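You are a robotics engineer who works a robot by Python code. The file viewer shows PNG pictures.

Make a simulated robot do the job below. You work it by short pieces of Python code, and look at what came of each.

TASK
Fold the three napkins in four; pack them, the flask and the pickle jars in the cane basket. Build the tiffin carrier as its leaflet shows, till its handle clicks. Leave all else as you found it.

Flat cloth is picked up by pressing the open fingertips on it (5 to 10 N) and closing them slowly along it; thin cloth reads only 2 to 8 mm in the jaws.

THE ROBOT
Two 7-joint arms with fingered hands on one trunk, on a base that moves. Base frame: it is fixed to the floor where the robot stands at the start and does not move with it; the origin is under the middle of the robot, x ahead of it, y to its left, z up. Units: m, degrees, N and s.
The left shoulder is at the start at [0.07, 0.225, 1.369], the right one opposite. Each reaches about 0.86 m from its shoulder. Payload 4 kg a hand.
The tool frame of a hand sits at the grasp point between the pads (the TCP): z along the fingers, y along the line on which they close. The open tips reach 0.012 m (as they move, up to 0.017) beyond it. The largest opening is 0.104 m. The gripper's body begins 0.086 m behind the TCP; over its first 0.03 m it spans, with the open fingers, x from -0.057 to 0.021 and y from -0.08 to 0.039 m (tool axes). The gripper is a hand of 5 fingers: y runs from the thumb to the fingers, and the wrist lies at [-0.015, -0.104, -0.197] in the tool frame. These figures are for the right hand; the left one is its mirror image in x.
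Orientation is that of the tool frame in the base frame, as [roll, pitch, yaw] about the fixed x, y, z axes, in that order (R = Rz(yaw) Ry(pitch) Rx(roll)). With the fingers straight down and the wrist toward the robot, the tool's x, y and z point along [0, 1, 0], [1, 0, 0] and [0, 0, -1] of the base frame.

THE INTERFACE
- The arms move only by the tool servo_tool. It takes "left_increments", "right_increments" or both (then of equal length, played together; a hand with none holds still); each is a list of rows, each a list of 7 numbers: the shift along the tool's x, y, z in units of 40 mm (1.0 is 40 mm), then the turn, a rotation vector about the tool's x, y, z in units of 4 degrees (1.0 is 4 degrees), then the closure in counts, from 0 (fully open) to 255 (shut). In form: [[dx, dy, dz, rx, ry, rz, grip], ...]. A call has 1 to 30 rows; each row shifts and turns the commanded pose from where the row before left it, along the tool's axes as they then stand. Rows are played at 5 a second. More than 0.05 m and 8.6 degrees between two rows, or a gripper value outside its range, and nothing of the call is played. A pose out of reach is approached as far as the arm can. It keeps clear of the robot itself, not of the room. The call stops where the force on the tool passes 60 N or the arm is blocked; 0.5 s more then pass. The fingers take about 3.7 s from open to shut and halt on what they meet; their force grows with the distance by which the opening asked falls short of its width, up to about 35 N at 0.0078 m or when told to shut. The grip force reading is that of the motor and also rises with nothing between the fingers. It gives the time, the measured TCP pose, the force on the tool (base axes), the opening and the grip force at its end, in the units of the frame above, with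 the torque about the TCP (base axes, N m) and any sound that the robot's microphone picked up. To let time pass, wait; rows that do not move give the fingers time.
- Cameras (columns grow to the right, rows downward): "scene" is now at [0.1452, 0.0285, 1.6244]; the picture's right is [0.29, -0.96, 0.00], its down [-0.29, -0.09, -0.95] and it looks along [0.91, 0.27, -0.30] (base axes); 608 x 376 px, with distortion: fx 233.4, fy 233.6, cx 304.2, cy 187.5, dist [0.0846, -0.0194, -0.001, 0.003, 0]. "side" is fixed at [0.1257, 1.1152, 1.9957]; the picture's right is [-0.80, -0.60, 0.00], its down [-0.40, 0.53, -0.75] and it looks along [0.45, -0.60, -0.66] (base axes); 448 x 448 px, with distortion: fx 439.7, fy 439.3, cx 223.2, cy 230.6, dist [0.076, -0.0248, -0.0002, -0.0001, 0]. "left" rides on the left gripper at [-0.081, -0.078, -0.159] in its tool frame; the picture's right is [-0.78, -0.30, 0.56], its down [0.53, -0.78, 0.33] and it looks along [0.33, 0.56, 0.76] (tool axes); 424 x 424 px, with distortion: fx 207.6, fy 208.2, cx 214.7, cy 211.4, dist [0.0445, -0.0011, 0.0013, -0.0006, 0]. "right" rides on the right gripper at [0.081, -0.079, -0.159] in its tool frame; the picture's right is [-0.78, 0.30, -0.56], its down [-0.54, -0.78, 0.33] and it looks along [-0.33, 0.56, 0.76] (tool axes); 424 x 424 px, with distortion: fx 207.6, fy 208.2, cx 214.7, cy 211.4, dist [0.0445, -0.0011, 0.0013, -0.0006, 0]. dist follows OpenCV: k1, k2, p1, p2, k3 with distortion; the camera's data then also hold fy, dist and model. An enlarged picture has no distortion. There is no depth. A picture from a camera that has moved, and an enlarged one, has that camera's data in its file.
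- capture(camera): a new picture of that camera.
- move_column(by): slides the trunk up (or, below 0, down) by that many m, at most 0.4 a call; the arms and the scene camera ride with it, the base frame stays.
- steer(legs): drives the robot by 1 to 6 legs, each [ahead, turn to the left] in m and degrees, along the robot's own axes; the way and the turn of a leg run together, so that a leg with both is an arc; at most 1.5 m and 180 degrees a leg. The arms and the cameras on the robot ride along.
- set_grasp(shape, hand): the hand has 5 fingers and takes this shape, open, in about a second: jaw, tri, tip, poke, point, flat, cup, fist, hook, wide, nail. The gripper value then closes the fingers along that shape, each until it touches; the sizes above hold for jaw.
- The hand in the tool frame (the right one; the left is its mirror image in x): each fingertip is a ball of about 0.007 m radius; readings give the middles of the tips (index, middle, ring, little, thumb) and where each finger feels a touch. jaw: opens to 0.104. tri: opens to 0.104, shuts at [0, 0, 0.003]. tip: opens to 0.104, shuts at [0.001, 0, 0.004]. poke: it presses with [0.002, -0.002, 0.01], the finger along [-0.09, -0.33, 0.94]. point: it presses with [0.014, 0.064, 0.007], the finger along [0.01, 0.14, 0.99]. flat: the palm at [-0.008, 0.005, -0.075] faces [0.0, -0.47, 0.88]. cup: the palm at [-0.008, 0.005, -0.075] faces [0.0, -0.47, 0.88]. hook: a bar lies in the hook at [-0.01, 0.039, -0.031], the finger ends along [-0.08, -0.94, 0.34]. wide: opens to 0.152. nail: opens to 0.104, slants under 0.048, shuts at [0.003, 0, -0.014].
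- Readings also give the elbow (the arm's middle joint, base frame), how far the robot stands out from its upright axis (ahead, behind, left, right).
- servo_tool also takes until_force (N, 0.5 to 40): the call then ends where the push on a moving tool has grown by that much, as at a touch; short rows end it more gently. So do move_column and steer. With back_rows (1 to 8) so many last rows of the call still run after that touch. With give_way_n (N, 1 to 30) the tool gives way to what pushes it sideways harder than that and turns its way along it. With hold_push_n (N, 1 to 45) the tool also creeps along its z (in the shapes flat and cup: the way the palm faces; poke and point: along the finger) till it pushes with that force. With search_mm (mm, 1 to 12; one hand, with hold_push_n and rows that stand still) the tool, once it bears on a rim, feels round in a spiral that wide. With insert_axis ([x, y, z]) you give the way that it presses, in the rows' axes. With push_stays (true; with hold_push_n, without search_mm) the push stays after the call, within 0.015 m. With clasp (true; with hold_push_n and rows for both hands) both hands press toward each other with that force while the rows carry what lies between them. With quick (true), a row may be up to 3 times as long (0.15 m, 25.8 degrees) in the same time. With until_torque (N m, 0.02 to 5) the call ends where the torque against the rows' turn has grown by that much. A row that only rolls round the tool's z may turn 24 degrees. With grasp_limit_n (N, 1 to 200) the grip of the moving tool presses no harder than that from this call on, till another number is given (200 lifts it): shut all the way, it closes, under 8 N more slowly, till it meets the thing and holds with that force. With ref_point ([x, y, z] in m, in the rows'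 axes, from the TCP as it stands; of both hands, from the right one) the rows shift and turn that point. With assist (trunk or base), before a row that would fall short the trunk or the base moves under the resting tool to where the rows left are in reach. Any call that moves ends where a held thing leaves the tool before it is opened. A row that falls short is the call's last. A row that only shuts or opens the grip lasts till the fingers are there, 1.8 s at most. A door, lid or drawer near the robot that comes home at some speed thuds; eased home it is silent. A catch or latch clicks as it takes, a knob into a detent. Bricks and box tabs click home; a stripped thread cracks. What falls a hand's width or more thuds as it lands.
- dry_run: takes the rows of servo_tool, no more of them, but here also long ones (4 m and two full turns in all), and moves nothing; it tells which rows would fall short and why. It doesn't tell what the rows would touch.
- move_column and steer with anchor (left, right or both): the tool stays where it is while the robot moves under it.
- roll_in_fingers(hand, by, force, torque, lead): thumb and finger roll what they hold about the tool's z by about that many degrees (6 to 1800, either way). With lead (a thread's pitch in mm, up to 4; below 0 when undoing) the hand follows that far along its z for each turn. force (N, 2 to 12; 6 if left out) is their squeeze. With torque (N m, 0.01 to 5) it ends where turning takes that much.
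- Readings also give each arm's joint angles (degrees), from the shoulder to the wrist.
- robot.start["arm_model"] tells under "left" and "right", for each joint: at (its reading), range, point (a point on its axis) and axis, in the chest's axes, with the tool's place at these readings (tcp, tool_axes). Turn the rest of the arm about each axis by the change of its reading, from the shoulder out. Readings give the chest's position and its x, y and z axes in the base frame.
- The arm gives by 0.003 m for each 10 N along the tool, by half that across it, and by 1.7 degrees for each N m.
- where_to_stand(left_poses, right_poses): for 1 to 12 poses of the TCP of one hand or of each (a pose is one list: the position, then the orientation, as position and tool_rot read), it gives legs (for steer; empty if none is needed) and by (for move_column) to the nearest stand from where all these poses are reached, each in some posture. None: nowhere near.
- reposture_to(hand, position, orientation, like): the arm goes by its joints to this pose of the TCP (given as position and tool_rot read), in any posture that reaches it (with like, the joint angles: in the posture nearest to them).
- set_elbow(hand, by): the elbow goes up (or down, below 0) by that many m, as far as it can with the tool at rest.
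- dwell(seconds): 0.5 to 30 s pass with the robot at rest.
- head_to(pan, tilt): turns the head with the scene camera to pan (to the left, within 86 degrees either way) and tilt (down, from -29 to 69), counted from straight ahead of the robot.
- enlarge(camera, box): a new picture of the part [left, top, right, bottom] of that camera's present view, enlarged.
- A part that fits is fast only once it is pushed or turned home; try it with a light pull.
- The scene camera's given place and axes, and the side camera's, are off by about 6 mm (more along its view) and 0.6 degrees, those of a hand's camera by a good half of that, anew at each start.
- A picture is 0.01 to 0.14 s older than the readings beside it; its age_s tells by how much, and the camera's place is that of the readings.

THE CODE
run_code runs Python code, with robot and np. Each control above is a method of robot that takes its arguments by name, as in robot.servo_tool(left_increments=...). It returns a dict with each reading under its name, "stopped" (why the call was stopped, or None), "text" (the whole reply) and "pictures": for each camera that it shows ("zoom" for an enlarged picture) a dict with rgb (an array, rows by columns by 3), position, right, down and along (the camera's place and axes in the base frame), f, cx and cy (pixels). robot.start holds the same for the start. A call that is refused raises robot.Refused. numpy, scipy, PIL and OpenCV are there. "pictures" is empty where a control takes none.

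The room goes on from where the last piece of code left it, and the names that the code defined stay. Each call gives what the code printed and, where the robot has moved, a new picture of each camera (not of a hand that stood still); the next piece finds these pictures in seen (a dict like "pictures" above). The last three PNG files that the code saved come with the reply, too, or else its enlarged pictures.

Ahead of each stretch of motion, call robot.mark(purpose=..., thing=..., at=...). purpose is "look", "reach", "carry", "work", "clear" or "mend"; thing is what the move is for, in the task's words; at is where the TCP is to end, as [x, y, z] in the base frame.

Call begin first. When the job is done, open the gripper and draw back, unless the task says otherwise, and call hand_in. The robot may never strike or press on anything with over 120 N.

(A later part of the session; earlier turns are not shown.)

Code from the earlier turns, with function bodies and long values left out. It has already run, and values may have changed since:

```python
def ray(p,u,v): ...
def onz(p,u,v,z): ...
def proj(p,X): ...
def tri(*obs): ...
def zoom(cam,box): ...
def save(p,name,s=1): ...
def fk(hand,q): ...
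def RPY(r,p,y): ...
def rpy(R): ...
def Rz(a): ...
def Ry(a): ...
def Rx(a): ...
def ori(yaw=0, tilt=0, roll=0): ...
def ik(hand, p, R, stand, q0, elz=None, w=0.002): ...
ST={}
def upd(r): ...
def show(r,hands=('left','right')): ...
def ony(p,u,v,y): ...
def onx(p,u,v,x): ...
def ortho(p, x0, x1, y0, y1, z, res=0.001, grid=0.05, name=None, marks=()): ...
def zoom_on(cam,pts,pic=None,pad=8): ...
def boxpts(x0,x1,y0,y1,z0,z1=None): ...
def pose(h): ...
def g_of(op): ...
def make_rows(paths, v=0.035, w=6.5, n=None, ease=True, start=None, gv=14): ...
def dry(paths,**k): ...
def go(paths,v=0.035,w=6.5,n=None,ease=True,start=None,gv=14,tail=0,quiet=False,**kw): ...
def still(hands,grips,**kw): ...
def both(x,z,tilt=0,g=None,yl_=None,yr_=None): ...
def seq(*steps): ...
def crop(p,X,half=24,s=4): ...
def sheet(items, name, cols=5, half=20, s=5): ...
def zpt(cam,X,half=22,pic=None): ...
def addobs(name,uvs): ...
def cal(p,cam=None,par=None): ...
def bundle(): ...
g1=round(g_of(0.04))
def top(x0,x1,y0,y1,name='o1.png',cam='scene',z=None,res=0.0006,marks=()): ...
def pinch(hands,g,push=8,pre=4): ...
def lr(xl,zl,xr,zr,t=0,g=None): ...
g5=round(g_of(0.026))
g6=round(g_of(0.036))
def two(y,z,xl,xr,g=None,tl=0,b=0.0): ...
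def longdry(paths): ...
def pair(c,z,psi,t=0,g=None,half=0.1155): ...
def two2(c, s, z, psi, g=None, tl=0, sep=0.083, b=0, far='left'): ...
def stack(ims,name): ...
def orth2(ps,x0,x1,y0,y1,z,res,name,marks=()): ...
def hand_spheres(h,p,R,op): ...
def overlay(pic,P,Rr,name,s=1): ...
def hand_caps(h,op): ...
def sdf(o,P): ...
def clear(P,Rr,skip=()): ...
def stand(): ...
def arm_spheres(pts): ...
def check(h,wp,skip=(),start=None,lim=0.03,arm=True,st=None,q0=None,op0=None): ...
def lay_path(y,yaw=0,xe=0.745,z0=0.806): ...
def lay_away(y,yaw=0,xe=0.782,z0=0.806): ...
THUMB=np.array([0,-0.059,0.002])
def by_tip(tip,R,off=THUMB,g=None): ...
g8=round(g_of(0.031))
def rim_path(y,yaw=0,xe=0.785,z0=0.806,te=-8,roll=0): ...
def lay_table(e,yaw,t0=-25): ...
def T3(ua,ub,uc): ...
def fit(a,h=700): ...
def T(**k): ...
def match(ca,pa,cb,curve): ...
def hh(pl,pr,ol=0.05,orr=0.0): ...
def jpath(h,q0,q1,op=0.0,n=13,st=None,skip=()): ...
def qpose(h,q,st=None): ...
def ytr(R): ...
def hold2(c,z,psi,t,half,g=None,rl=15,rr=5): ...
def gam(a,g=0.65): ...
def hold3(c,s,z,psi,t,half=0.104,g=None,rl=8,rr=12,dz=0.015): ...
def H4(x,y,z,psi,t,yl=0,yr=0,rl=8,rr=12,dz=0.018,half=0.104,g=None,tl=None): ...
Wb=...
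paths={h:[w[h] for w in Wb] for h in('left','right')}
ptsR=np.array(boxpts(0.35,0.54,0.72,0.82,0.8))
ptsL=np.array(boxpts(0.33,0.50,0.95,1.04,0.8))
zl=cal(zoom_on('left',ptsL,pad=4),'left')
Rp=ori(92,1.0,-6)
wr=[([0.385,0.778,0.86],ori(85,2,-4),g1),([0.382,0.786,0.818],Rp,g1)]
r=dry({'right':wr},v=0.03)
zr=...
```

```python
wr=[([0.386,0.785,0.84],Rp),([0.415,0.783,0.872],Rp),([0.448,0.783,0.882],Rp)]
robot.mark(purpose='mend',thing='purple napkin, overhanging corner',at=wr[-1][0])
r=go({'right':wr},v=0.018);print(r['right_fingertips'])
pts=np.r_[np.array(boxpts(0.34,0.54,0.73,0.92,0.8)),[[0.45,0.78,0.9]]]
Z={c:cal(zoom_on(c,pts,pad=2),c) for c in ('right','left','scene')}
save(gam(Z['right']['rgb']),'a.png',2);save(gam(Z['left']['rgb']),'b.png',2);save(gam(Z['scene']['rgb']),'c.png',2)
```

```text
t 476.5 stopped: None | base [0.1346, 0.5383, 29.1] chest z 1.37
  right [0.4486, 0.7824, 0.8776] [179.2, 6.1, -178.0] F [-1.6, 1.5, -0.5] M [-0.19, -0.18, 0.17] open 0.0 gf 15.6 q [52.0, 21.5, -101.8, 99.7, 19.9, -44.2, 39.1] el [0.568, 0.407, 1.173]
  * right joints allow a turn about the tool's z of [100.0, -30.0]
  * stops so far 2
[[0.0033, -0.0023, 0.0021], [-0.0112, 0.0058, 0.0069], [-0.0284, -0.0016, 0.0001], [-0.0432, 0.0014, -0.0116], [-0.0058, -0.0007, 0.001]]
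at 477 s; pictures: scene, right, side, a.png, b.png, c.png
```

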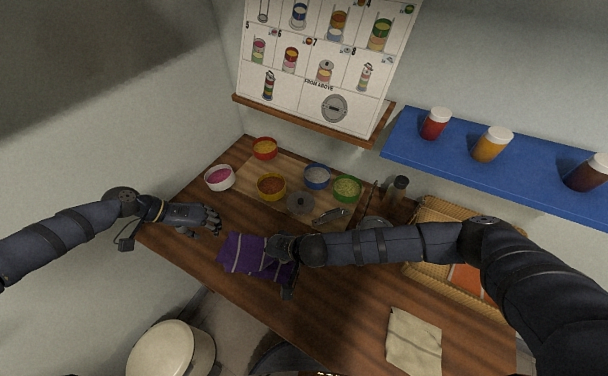

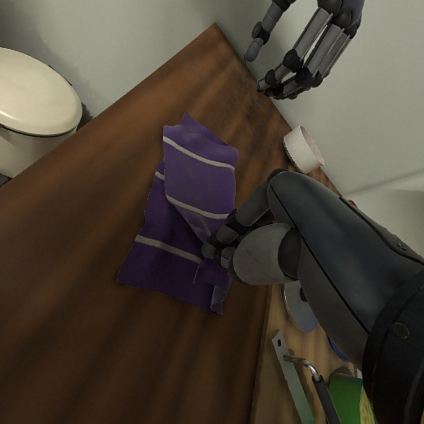

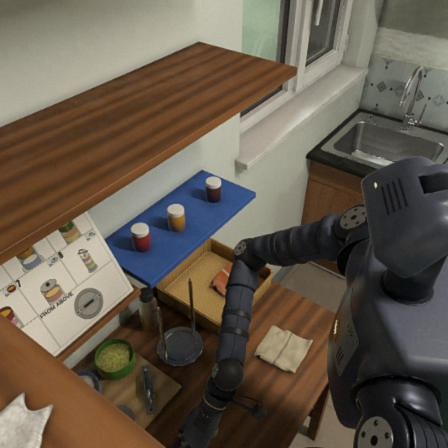

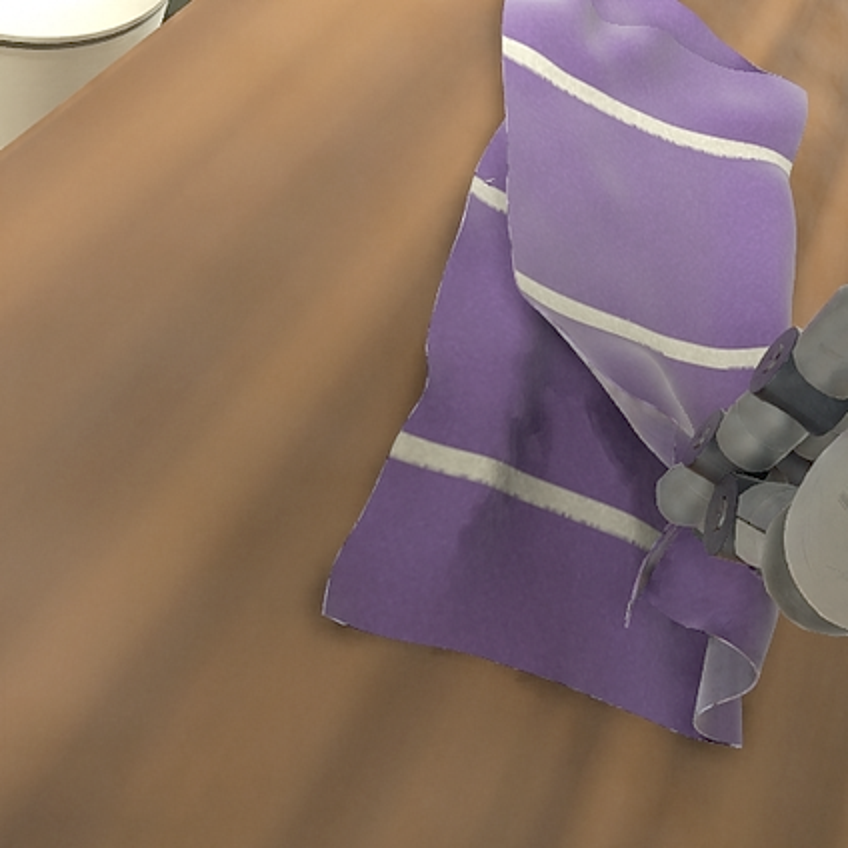

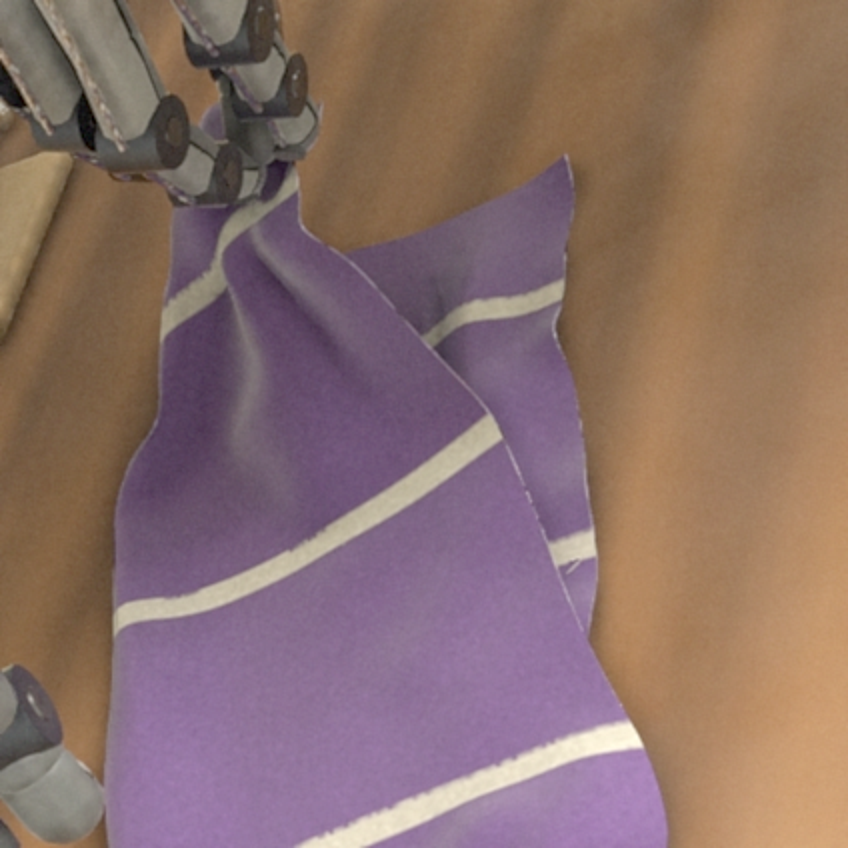

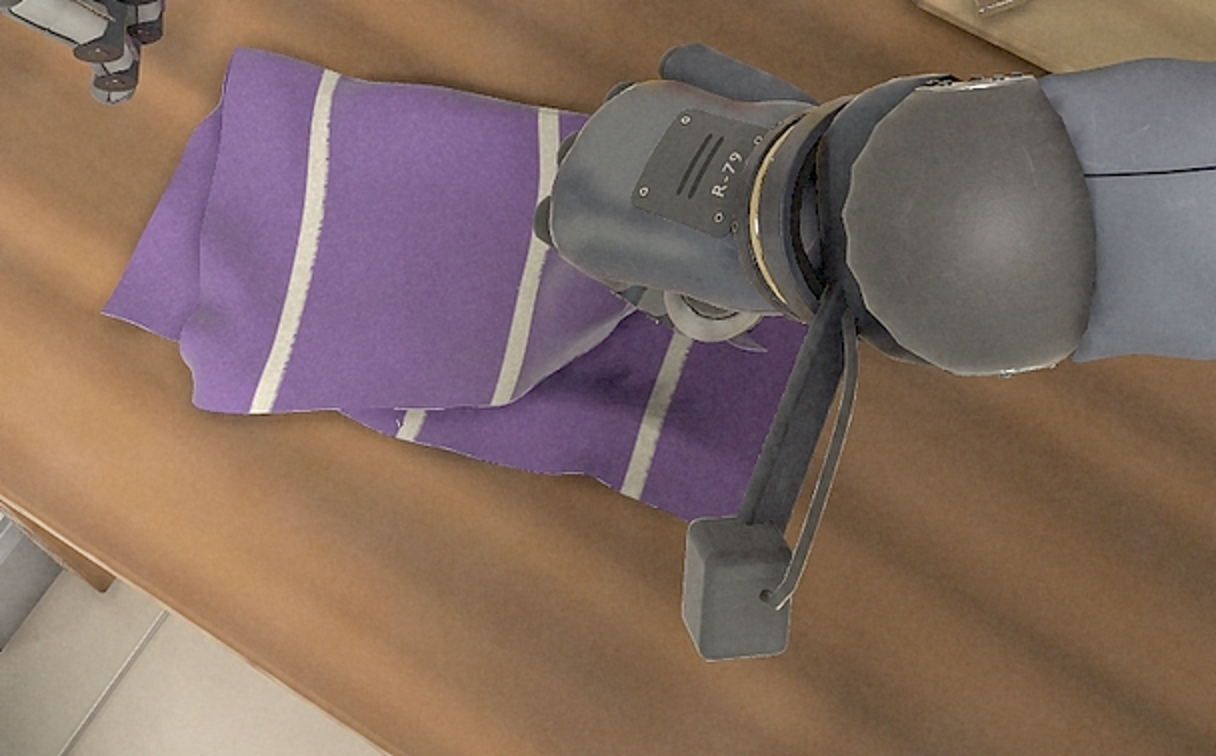

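```python
print(THUMB)
pz=top(0.32,0.56,0.72,1.05,res=0.0004)
zl=cal(zoom_on('left',np.array(boxpts(0.33,0.50,0.90,1.04,0.8)),pad=4),'left');save(gam(zl['rgb']),'b.png',2)
print(ST['left_fingertips'],ST['right_fingertips'],ST['right_finger_force'])
```

```text
[ 0.    -0.059  0.002]
[[-0.0053, 0.0269, 0.0037], [0.0114, 0.0278, 0.0037], [0.0281, 0.027, 0.0002], [0.0427, 0.0284, -0.0121], [0.0, -0.0273, 0.0034]] [[0.0033, -0.0023, 0.0021], [-0.0112, 0.0058, 0.0069], [-0.0284, -0.0016, 0.0001], [-0.0432, 0.0014, -0.0116], [-0.0058, -0.0007, 0.001]] 15.6
at 477 s; pictures: o1.png, b.png
```

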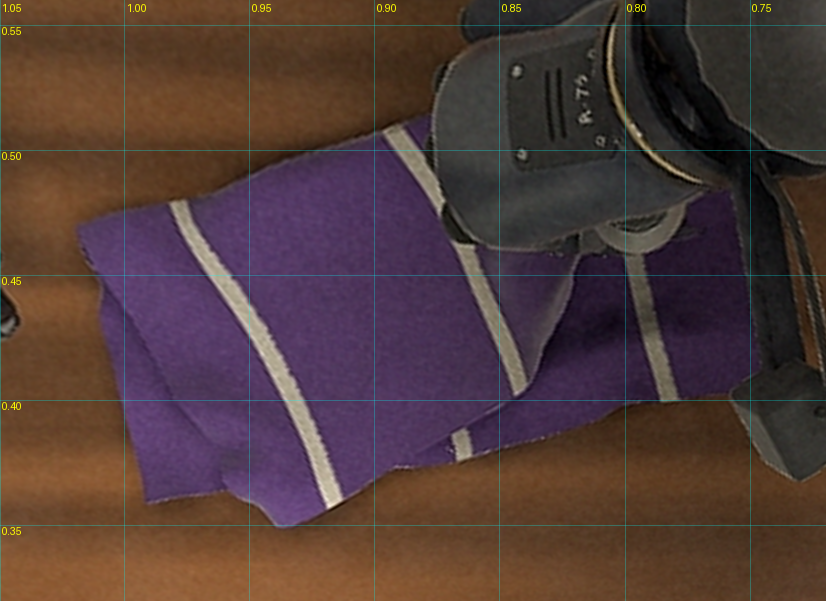

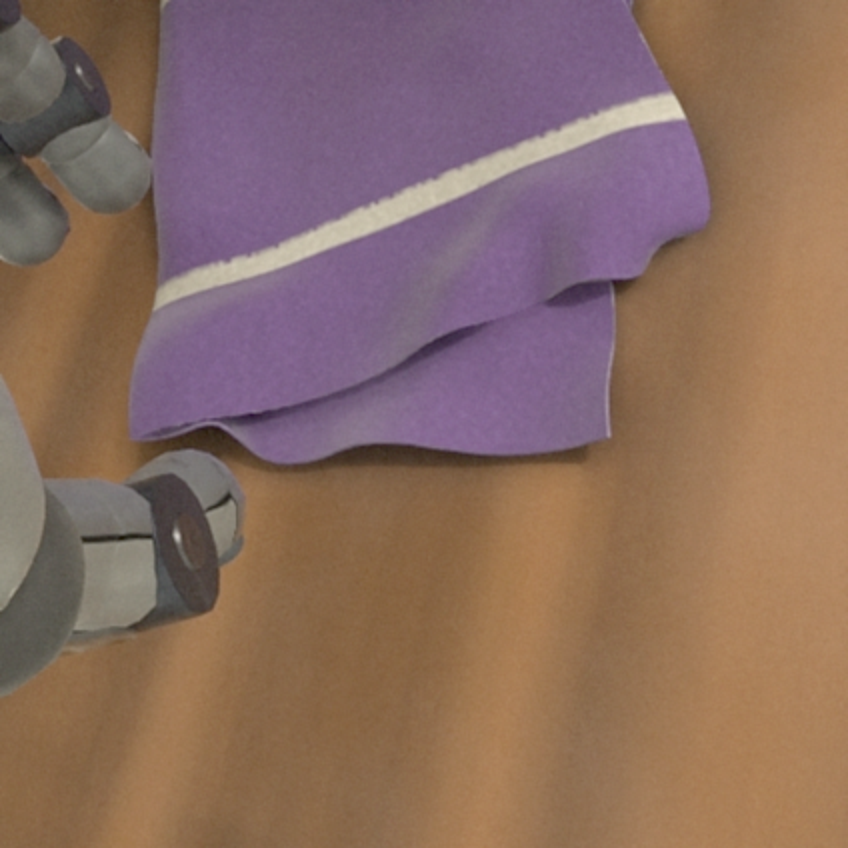

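```python
Rl=ori(-88,15,0);off=np.array([0,-0.0273,0.0034])
wl=[([0.375,0.965,0.89],ori(-70,12),g1),by_tip([0.358,0.93,0.845],Rl,off,g1),by_tip([0.3565,0.927,0.815],Rl,off,g1)]
wr=[([0.435,0.769,0.856],Rp),([0.418,0.767,0.835],Rp),([0.410,0.777,0.822],ori(95,1,-4))]
print([hh(a,b,0.04,0) for a,b in zip(wl,wr)]);check('left',wl,lim=0.04)
r=dry({'left':wl,'right':wr},v=0.025)
if 'every row' in r['text'] and min(hh(a,b,0.04,0) for a,b in zip(wl,wr))>0.02:
    robot.mark(purpose='mend',thing='purple napkin, to square its top layer',at=wr[-1][0])
    r=go({'left':wl,'right':wr},v=0.025);print(r['right_fingertips'])
    pts=np.r_[np.array(boxpts(0.33,0.54,0.72,1.03,0.8))]
    Z={c:cal(zoom_on(c,pts,pad=2),c) for c in ('right','left','scene')}
    save(gam(Z['right']['rgb']),'a.png',2);save(gam(Z['left']['rgb']),'b.png',2);save(gam(Z['scene']['rgb']),'c.png',2)
```

```text
[0.117, 0.057, 0.04]
{'table': (0.007, [0.357, 0.902, 0.825])} ik miss 0.0 q [ 31.  42. -64.  68. -69.  74.  64.]
10 rows: every row is in reach
left fingertips at the last pose, as now bent (base frame): [[0.352, 0.874, 0.829], [0.369, 0.874, 0.829], [0.386, 0.876, 0.832], [0.401, 0.878, 0.845], [0.357, 0.927, 0.816]]
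right fingertips at the last pose, as now bent (base frame): [[0.407, 0.775, 0.821], [0.422, 0.783, 0.817], [0.438, 0.779, 0.825], [0.452, 0.782, 0.838], [0.416, 0.777, 0.822]]
t 479.0 stopped: None | base [0.1346, 0.5383, 29.1] chest z 1.37
  left [0.3574, 0.9008, 0.8253] [164.8, -0.2, 1.8] F [-0.1, 0.3, 1.4] M [0.08, -0.15, 0.18] open 0.0403 gf 0.1 q [31.3, 41.7, -63.8, 67.8, -68.7, 73.6, 64.0] el [0.106, 1.018, 1.154]
  right [0.4097, 0.7771, 0.8225] [178.7, 3.7, -175.3] F [1.6, -0.1, 0.5] M [-0.07, 0.18, 0.19] open 0.0 gf 15.7 q [44.9, 18.6, -103.1, 92.4, 14.8, -37.7, 39.0] el [0.54, 0.41, 1.141]
  * left joints allow a turn about the tool's z of [210.0, -70.0]
  * right joints allow a turn about the tool's z of [100.0, -30.0]
  * stops so far 2
[[0.0033, -0.0023, 0.0021], [-0.0112, 0.0058, 0.0069], [-0.0284, -0.0016, 0.0001], [-0.0432, 0.0014, -0.0116], [-0.0058, -0.0007, 0.001]]
at 479 s; pictures: scene, right, left, side, a.png, b.png, c.png
```

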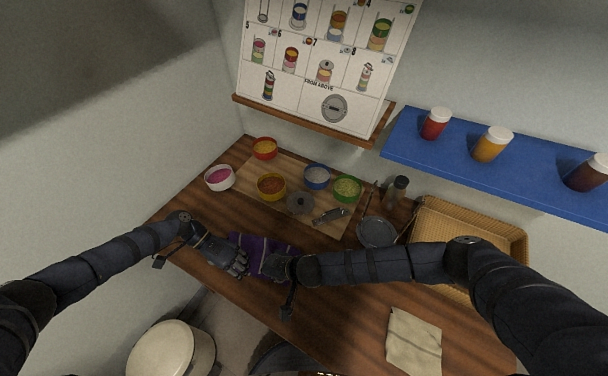

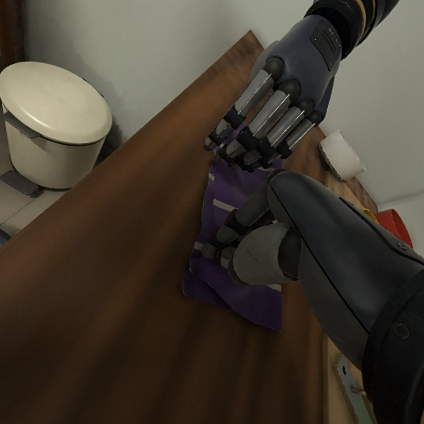

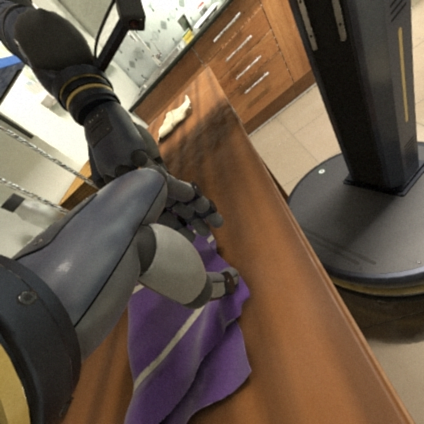

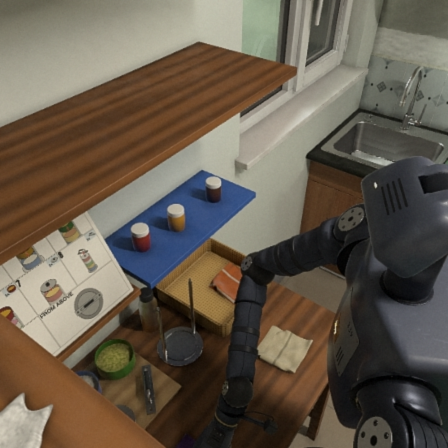

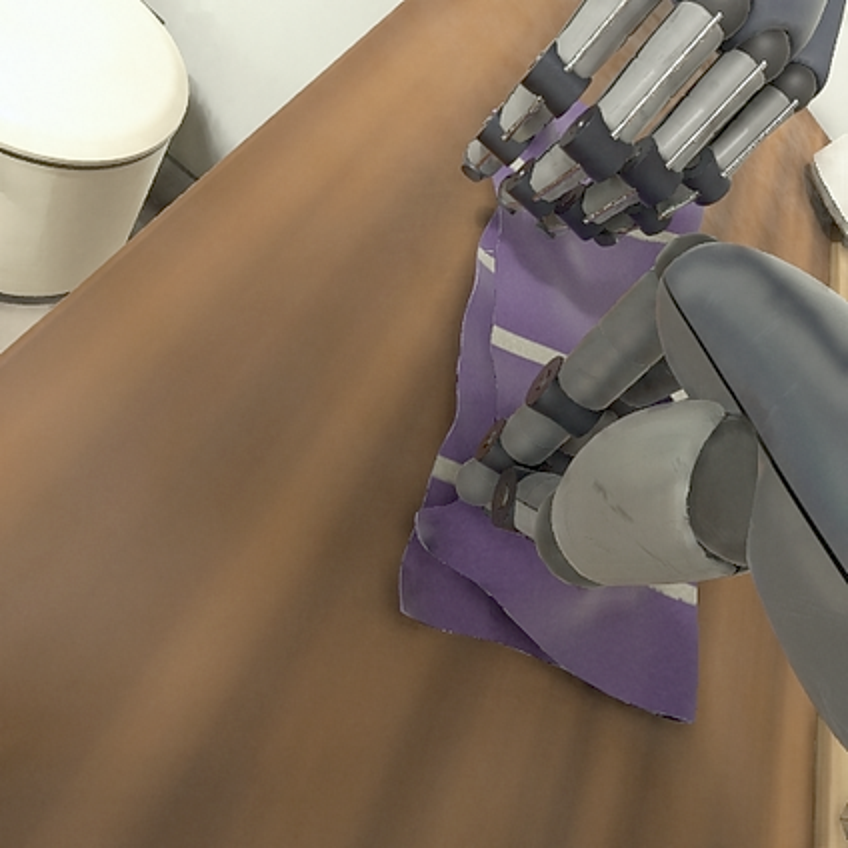

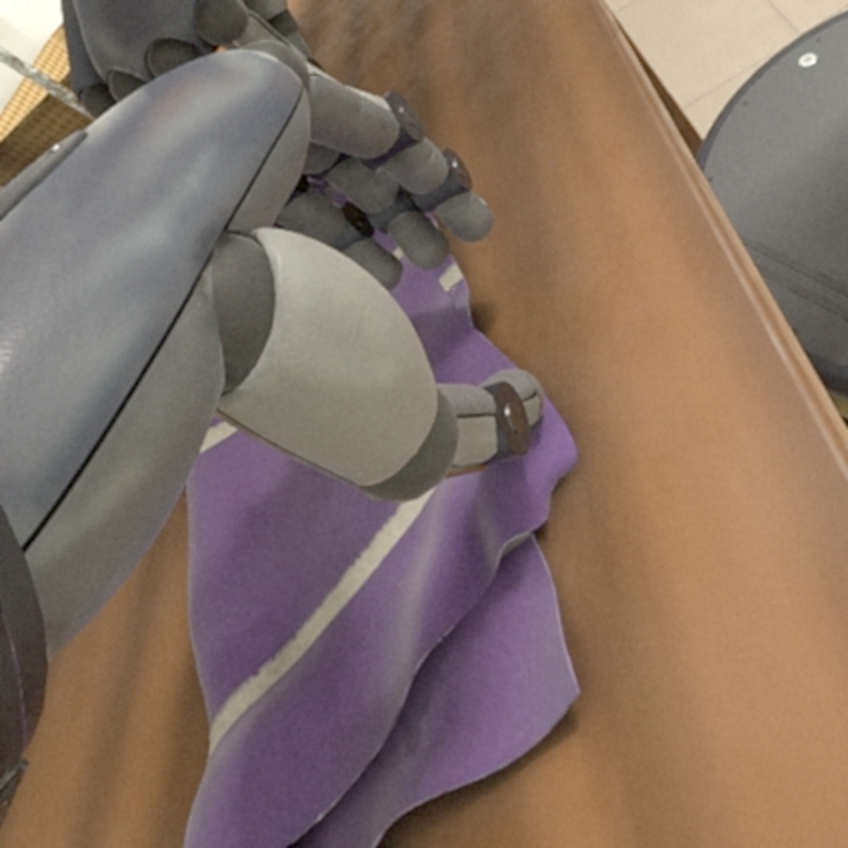

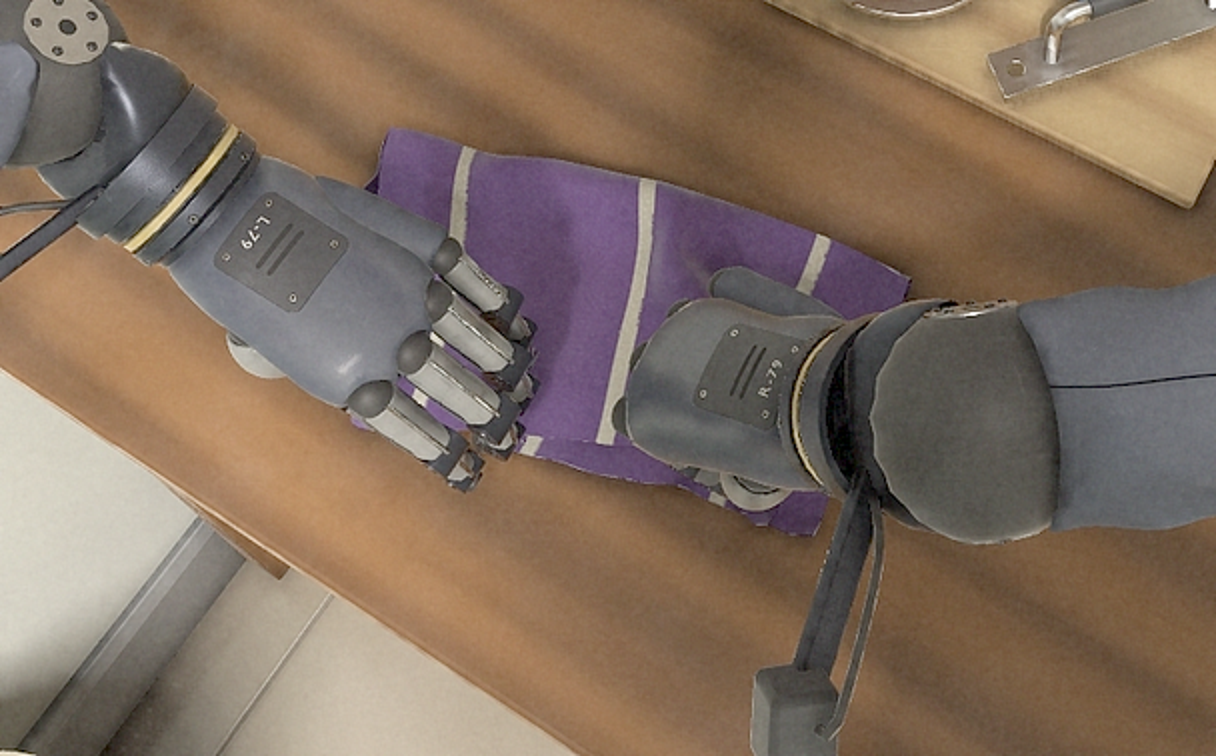

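```python
pr,Rr_=pose('right')
robot.mark(purpose='clear',thing='purple napkin',at=[0.408,0.772,0.85])
go({'right':[(pr+[0,-0.002,-0.002],Rr_,g8),(pr+[-0.002,-0.005,0.03],ori(96,1,0),g6)]},v=0.015,gv=20,quiet=True)
robot.mark(purpose='mend',thing='purple napkin, to square its top layer',at=[0.358,0.935,0.818])
r=robot.servo_tool(left_increments=[[0]*6+[g1]]*4,hold_push_n=5);upd(r);print(r['left_position'],r['left_force'],r.get('left_touch'))
pl,Rl_=pose('left');dv=Rl_.T@np.array([0.001,0.034,0])/7/0.04
r=robot.servo_tool(left_increments=[[*map(float,dv),0,0,0,g1]]*7,hold_push_n=5);show(r,('left',))
Z={c:cal(zoom_on(c,pts,pad=2),c) for c in ('right','left','scene')}
save(gam(Z['right']['rgb']),'a.png',2);save(gam(Z['left']['rgb']),'b.png',2);save(gam(Z['scene']['rgb']),'c.png',2)
```

```text
[0.3567, 0.9006, 0.8232] [0.0, 1.3, 1.9] None
t 485.1 stopped: None | base [0.1346, 0.5382, 29.1] chest z 1.3697
  left [0.3597, 0.9315, 0.8179] [164.9, -0.3, 1.9] F [0.3, -3.5, 7.8] M [0.38, -0.04, -0.05] open 0.0384 gf 0.0 q [33.3, 39.9, -63.3, 59.2, -67.6, 77.6, 58.6] el [0.12, 1.016, 1.153]
  * left_touch [None, None, None, None, [-0.0046, -0.0259, 0.0125]]
  * left joints allow a turn about the tool's z of [210.0, -70.0]
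  * stops so far 2
at 485 s; pictures: scene, right, left, side, a.png, b.png, c.png
```

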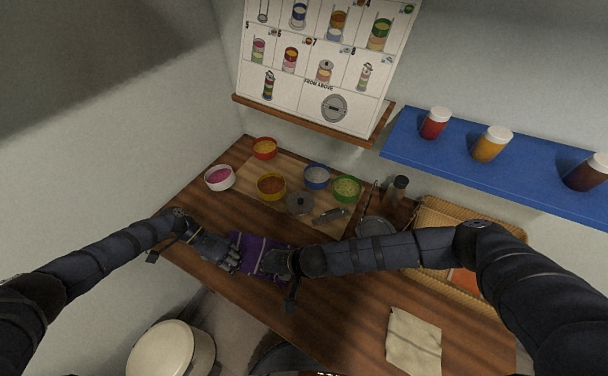

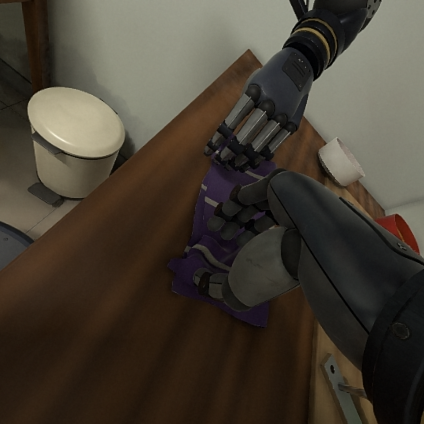

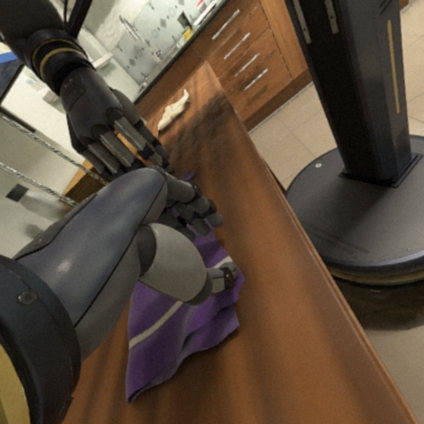

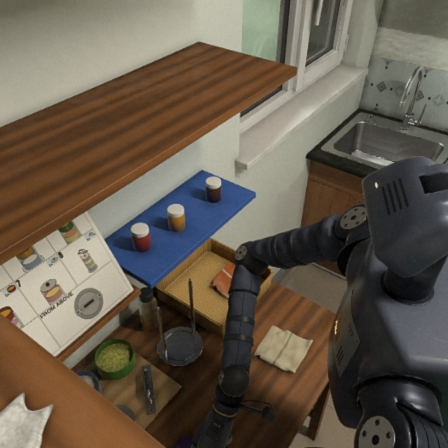

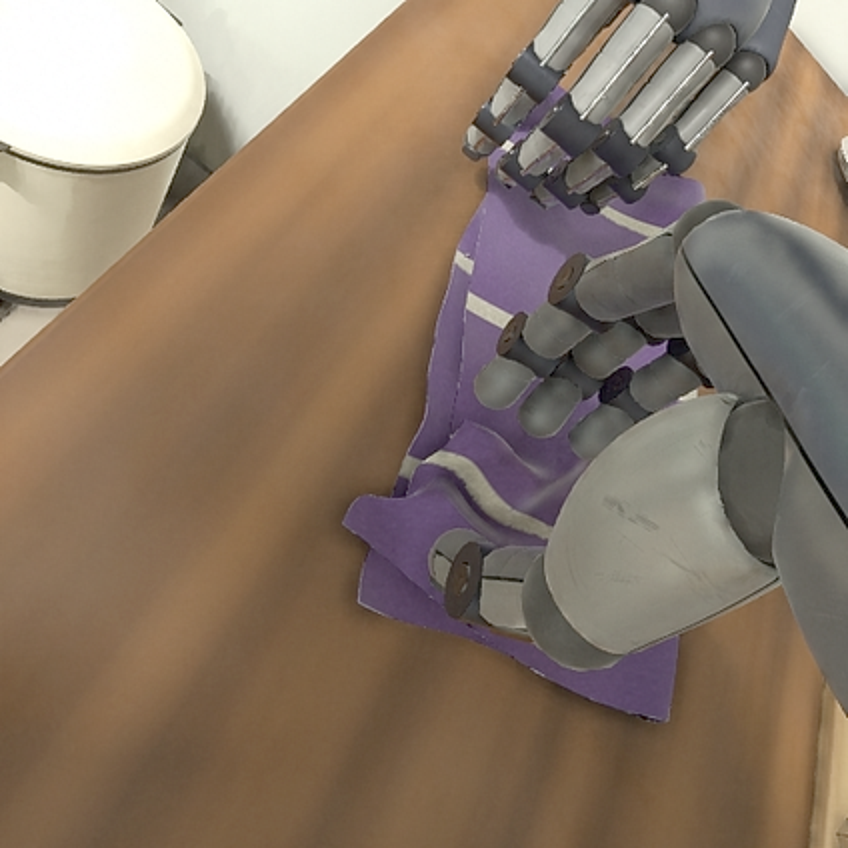

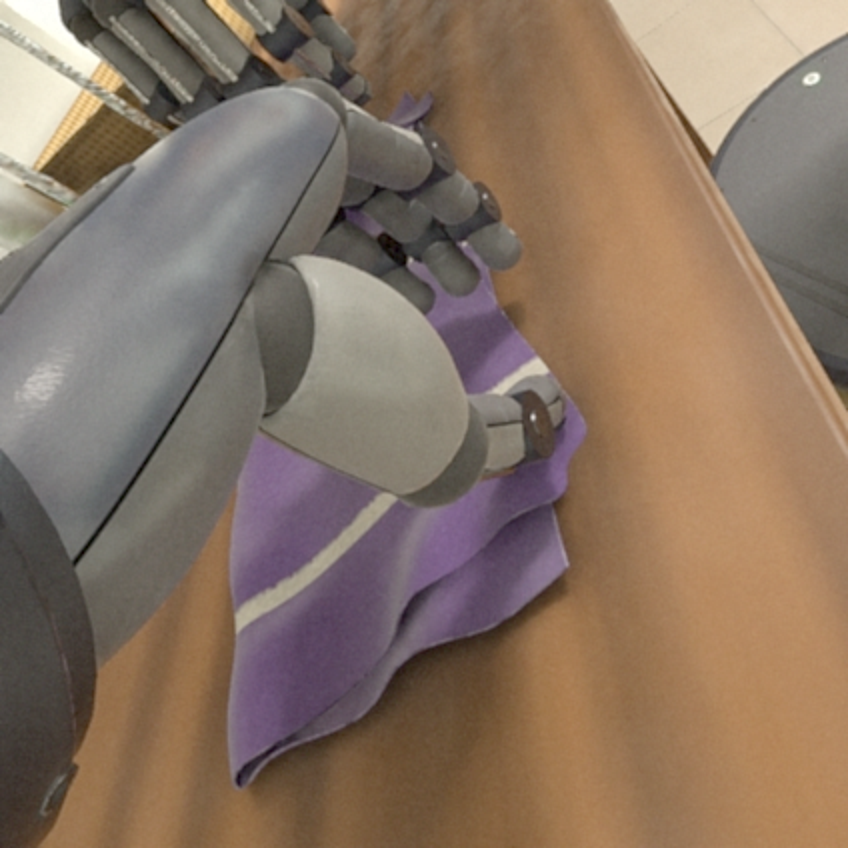

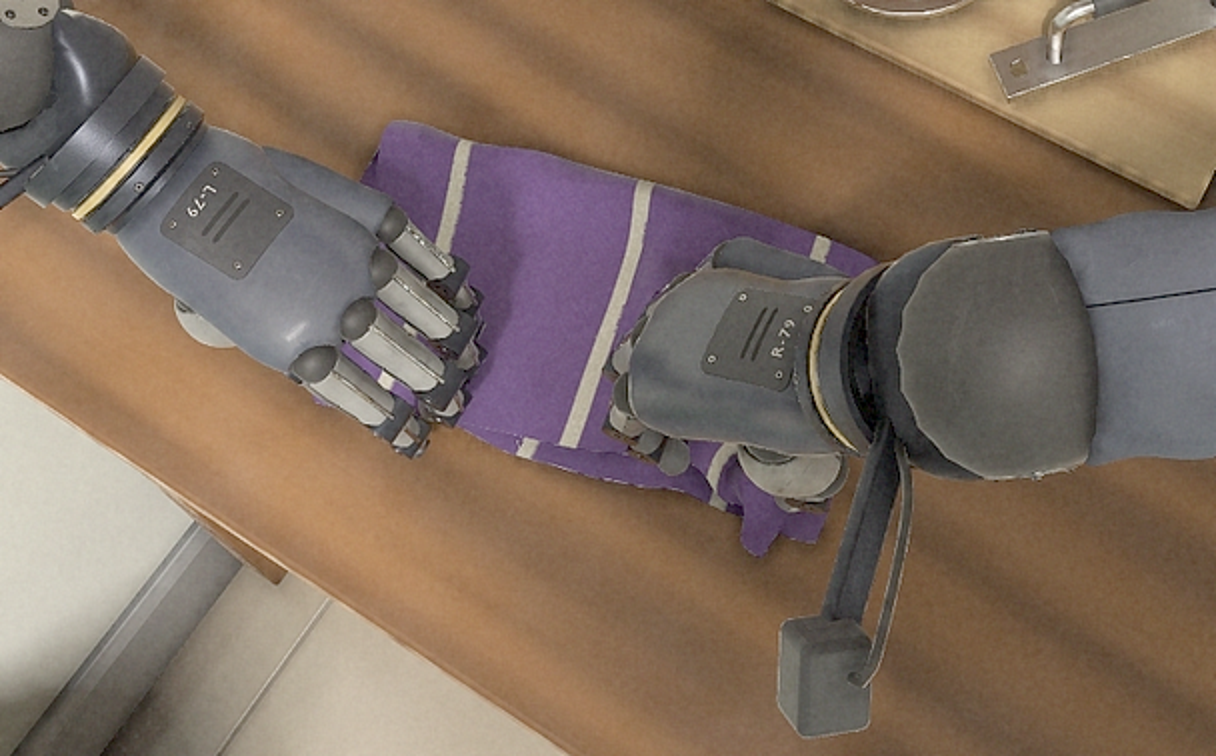

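```python
pl,Rl_=pose('left');dv=Rl_.T@np.array([-0.003,0.017,0])/4/0.04
r=robot.servo_tool(left_increments=[[*map(float,dv),0,0,0,g1]]*4,hold_push_n=5);show(r,('left',))
pl,Rl_=pose('left');pr,Rr_=pose('right')
wl=[(pl+[0,0,0.025],Rl_,g1),([0.45,0.985,0.90],ori(-82,5),g1)];wr=[(pr+[0,-0.005,0.015],Rr_,g1),([0.39,0.70,0.90],ori(98,1),g1)]
robot.mark(purpose='clear',thing='purple napkin',at=wl[-1][0])
r=go({'left':wl,'right':wr},v=0.03)
pz=top(0.32,0.56,0.70,1.05,res=0.0004)
Z={c:cal(zoom_on(c,pts,pad=2),c) for c in ('right','left')}
save(gam(Z['right']['rgb']),'a.png',2);save(gam(Z['left']['rgb']),'b.png',2)
```

```text
t 486.4 stopped: None | base [0.1346, 0.5383, 29.1] chest z 1.3696
  left [0.3565, 0.9488, 0.82] [165.0, -0.4, 1.9] F [1.1, -4.1, 9.5] M [0.37, -0.23, -0.09] open 0.0412 gf 0.1 q [34.1, 40.2, -63.0, 56.4, -67.1, 79.6, 56.5] el [0.122, 1.019, 1.157]
  * left_touch [None, None, None, None, [-0.0037, -0.0321, 0.0118]]
  * left joints allow a turn about the tool's z of [210.0, -80.0]
  * stops so far 2
t 488.3 stopped: None | base [0.1346, 0.5383, 29.1] chest z 1.3697
  left [0.4496, 0.9857, 0.8953] [174.8, 0.6, 8.0] F [0.7, -0.4, 0.2] M [-0.09, 0.07, -0.13] open 0.0414 gf 0.0 q [47.0, 38.3, -64.2, 59.5, -73.9, 78.5, 75.1] el [0.168, 1.035, 1.192]
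  right [0.3905, 0.701, 0.9001] [178.8, 0.2, -172.4] F [-0.3, 0.8, -1.7] M [-0.14, 0.11, 0.04] open 0.04 gf 0.1 q [51.6, 32.6, -106.5, 117.0, 18.1, -43.5, 40.4] el [0.578, 0.344, 1.186]
  * left joints allow a turn about the tool's z of [310.0, -70.0]
  * right joints allow a turn about the tool's z of [120.0, -40.0]
  * stops so far 2
at 488 s; pictures: scene, right, left, side, o1.png, a.png, b.png
```

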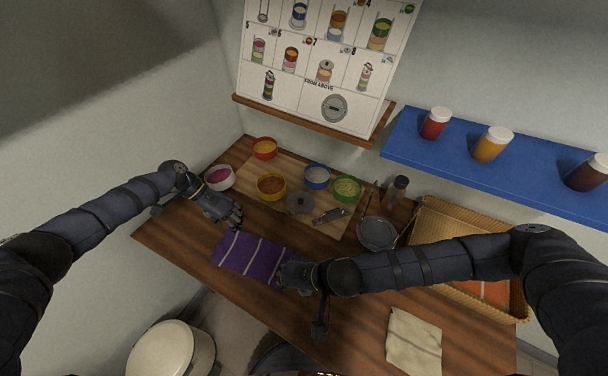

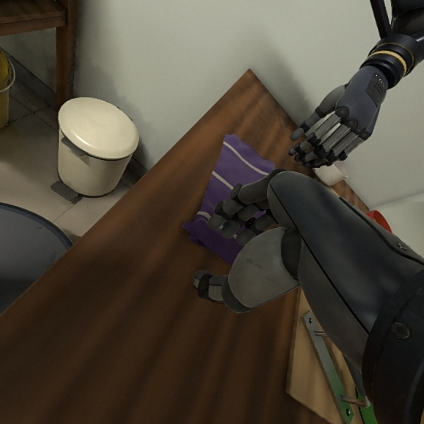

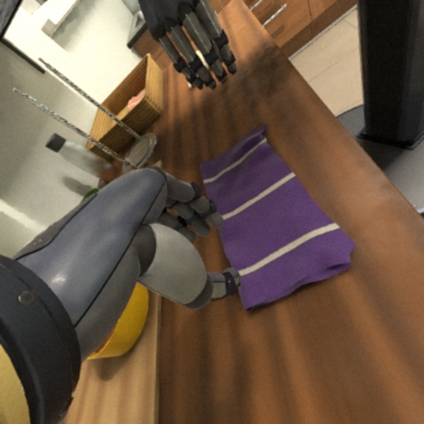

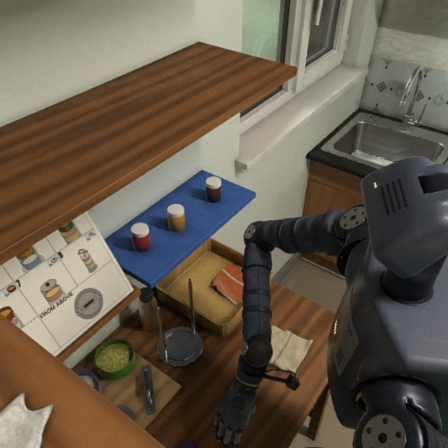

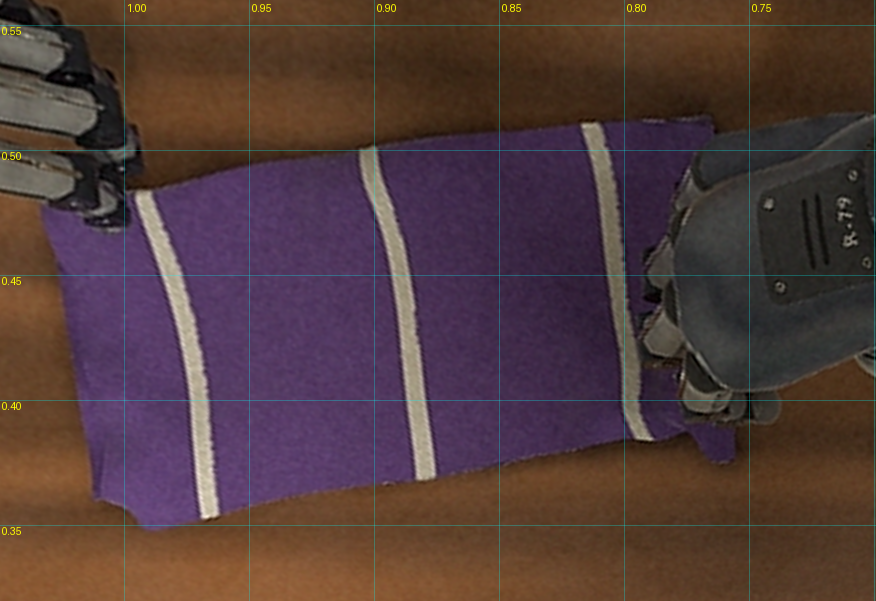

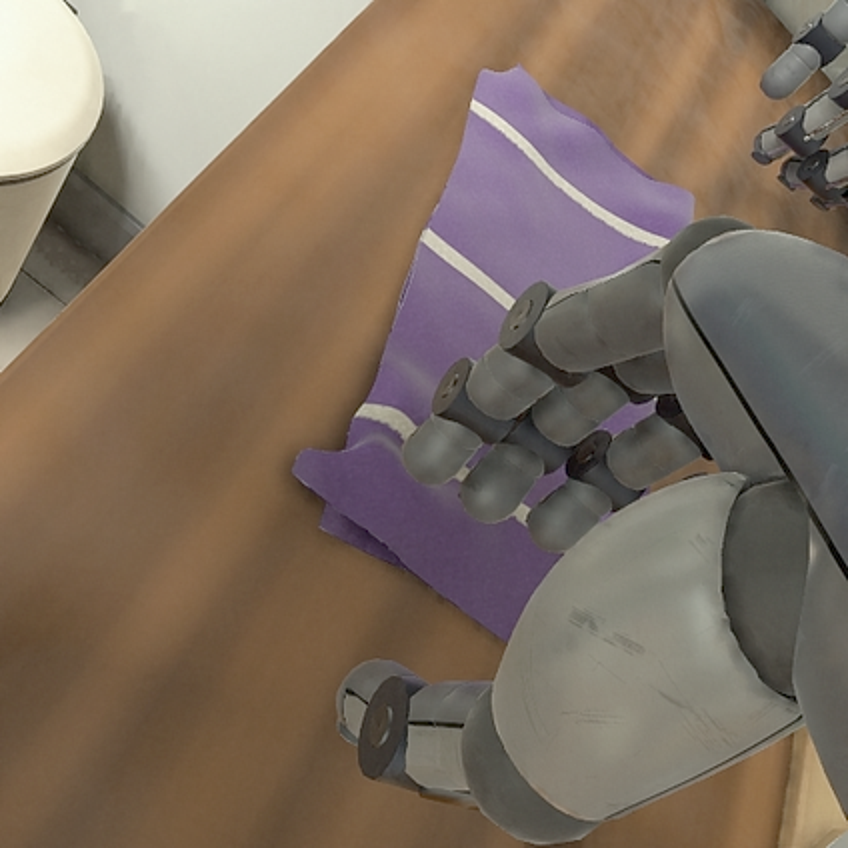

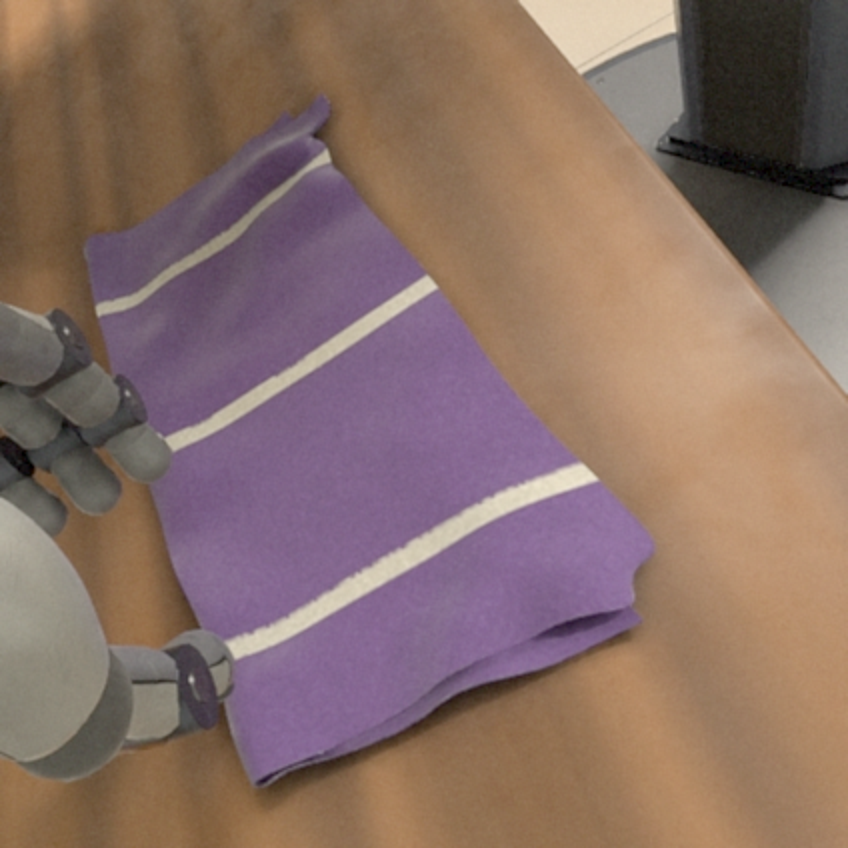

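```python
cP=np.array([0.431,0.8885]);Rp=ori(99,1.0,0)
wr=[([0.42,0.83,0.875],Rp,g1),([cP[0],cP[1]-0.002,0.838],Rp,g1),([*cP,0.82],Rp,g1)]
wl=[([0.44,1.05,0.925],ori(-70,5),g1),([0.43,1.08,0.945],ori(-55,5),g1),([0.43,1.085,0.95],ori(-50,5),g1)]
print([hh(a,b,0.04,0.04) for a,b in zip(wl,wr)]);check('left',wl,lim=0.05);check('right',wr,lim=0.05)
r=dry({'left':wl,'right':wr},v=0.03)
if 'every row' in r['text']:
    robot.mark(purpose='reach',thing='purple napkin, middle of the strip',at=wr[-1][0])
    go({'left':wl,'right':wr},v=0.03,quiet=True)
    pinch('right',g1,push=10)
    Z={c:cal(zoom_on(c,pts,pad=2),c) for c in ('right','left','scene')}
    save(gam(Z['right']['rgb']),'a.png',2);save(gam(Z['left']['rgb']),'b.png',2);save(gam(Z['scene']['rgb']),'c.png',2)
```

```text
[0.114, 0.116, 0.131]
{} ik miss 0.0 q [ 44.  54. -57.  67. -68.  66.  94.]
{'table': (0.008, [0.431, 0.888, 0.82])} ik miss 0.0 q [  56.   -1. -112.   64.   49.  -22.   22.]
10 rows: every row is in reach
left fingertips at the last pose, as now bent (base frame): [[0.443, 1.06, 0.948], [0.456, 1.071, 0.948], [0.469, 1.082, 0.951], [0.481, 1.091, 0.965], [0.411, 1.106, 0.944]]
right fingertips at the last pose, as now bent (base frame): [[0.42, 0.914, 0.815], [0.437, 0.917, 0.815], [0.453, 0.921, 0.819], [0.468, 0.924, 0.831], [0.435, 0.861, 0.816]]
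touch [([0.4292, 0.89, 0.8125], [0.2, -1.3, 11.2])]
t 494.7 stopped: None | base [0.1346, 0.5382, 29.1] chest z 1.3698
  right [0.4284, 0.8898, 0.8117] [178.9, -0.2, -170.7] F [-0.3, -1.5, 10.2] M [-0.2, 0.2, 0.13] open 0.0 gf 35.4 q [55.4, -2.0, -112.2, 61.8, 51.3, -21.1, 19.1] el [0.522, 0.533, 1.177]
  * left_mean force [1.15, 0.11, -0.63]
  * right_mean force [-0.78, -0.47, 8.68]
  * right joints allow a turn about the tool's z of [60.0, 0.0]
  * stops so far 2
[[[0.0055, -0.0007, 0.0026], [-0.0116, -0.0001, 0.0035], [-0.0272, -0.0006, 0.0009], [-0.0431, 0.0013, -0.0121], [0.0015, -0.0153, 0.0018]]]
at 495 s; pictures: scene, right, left, side, a.png, b.png, c.png
```

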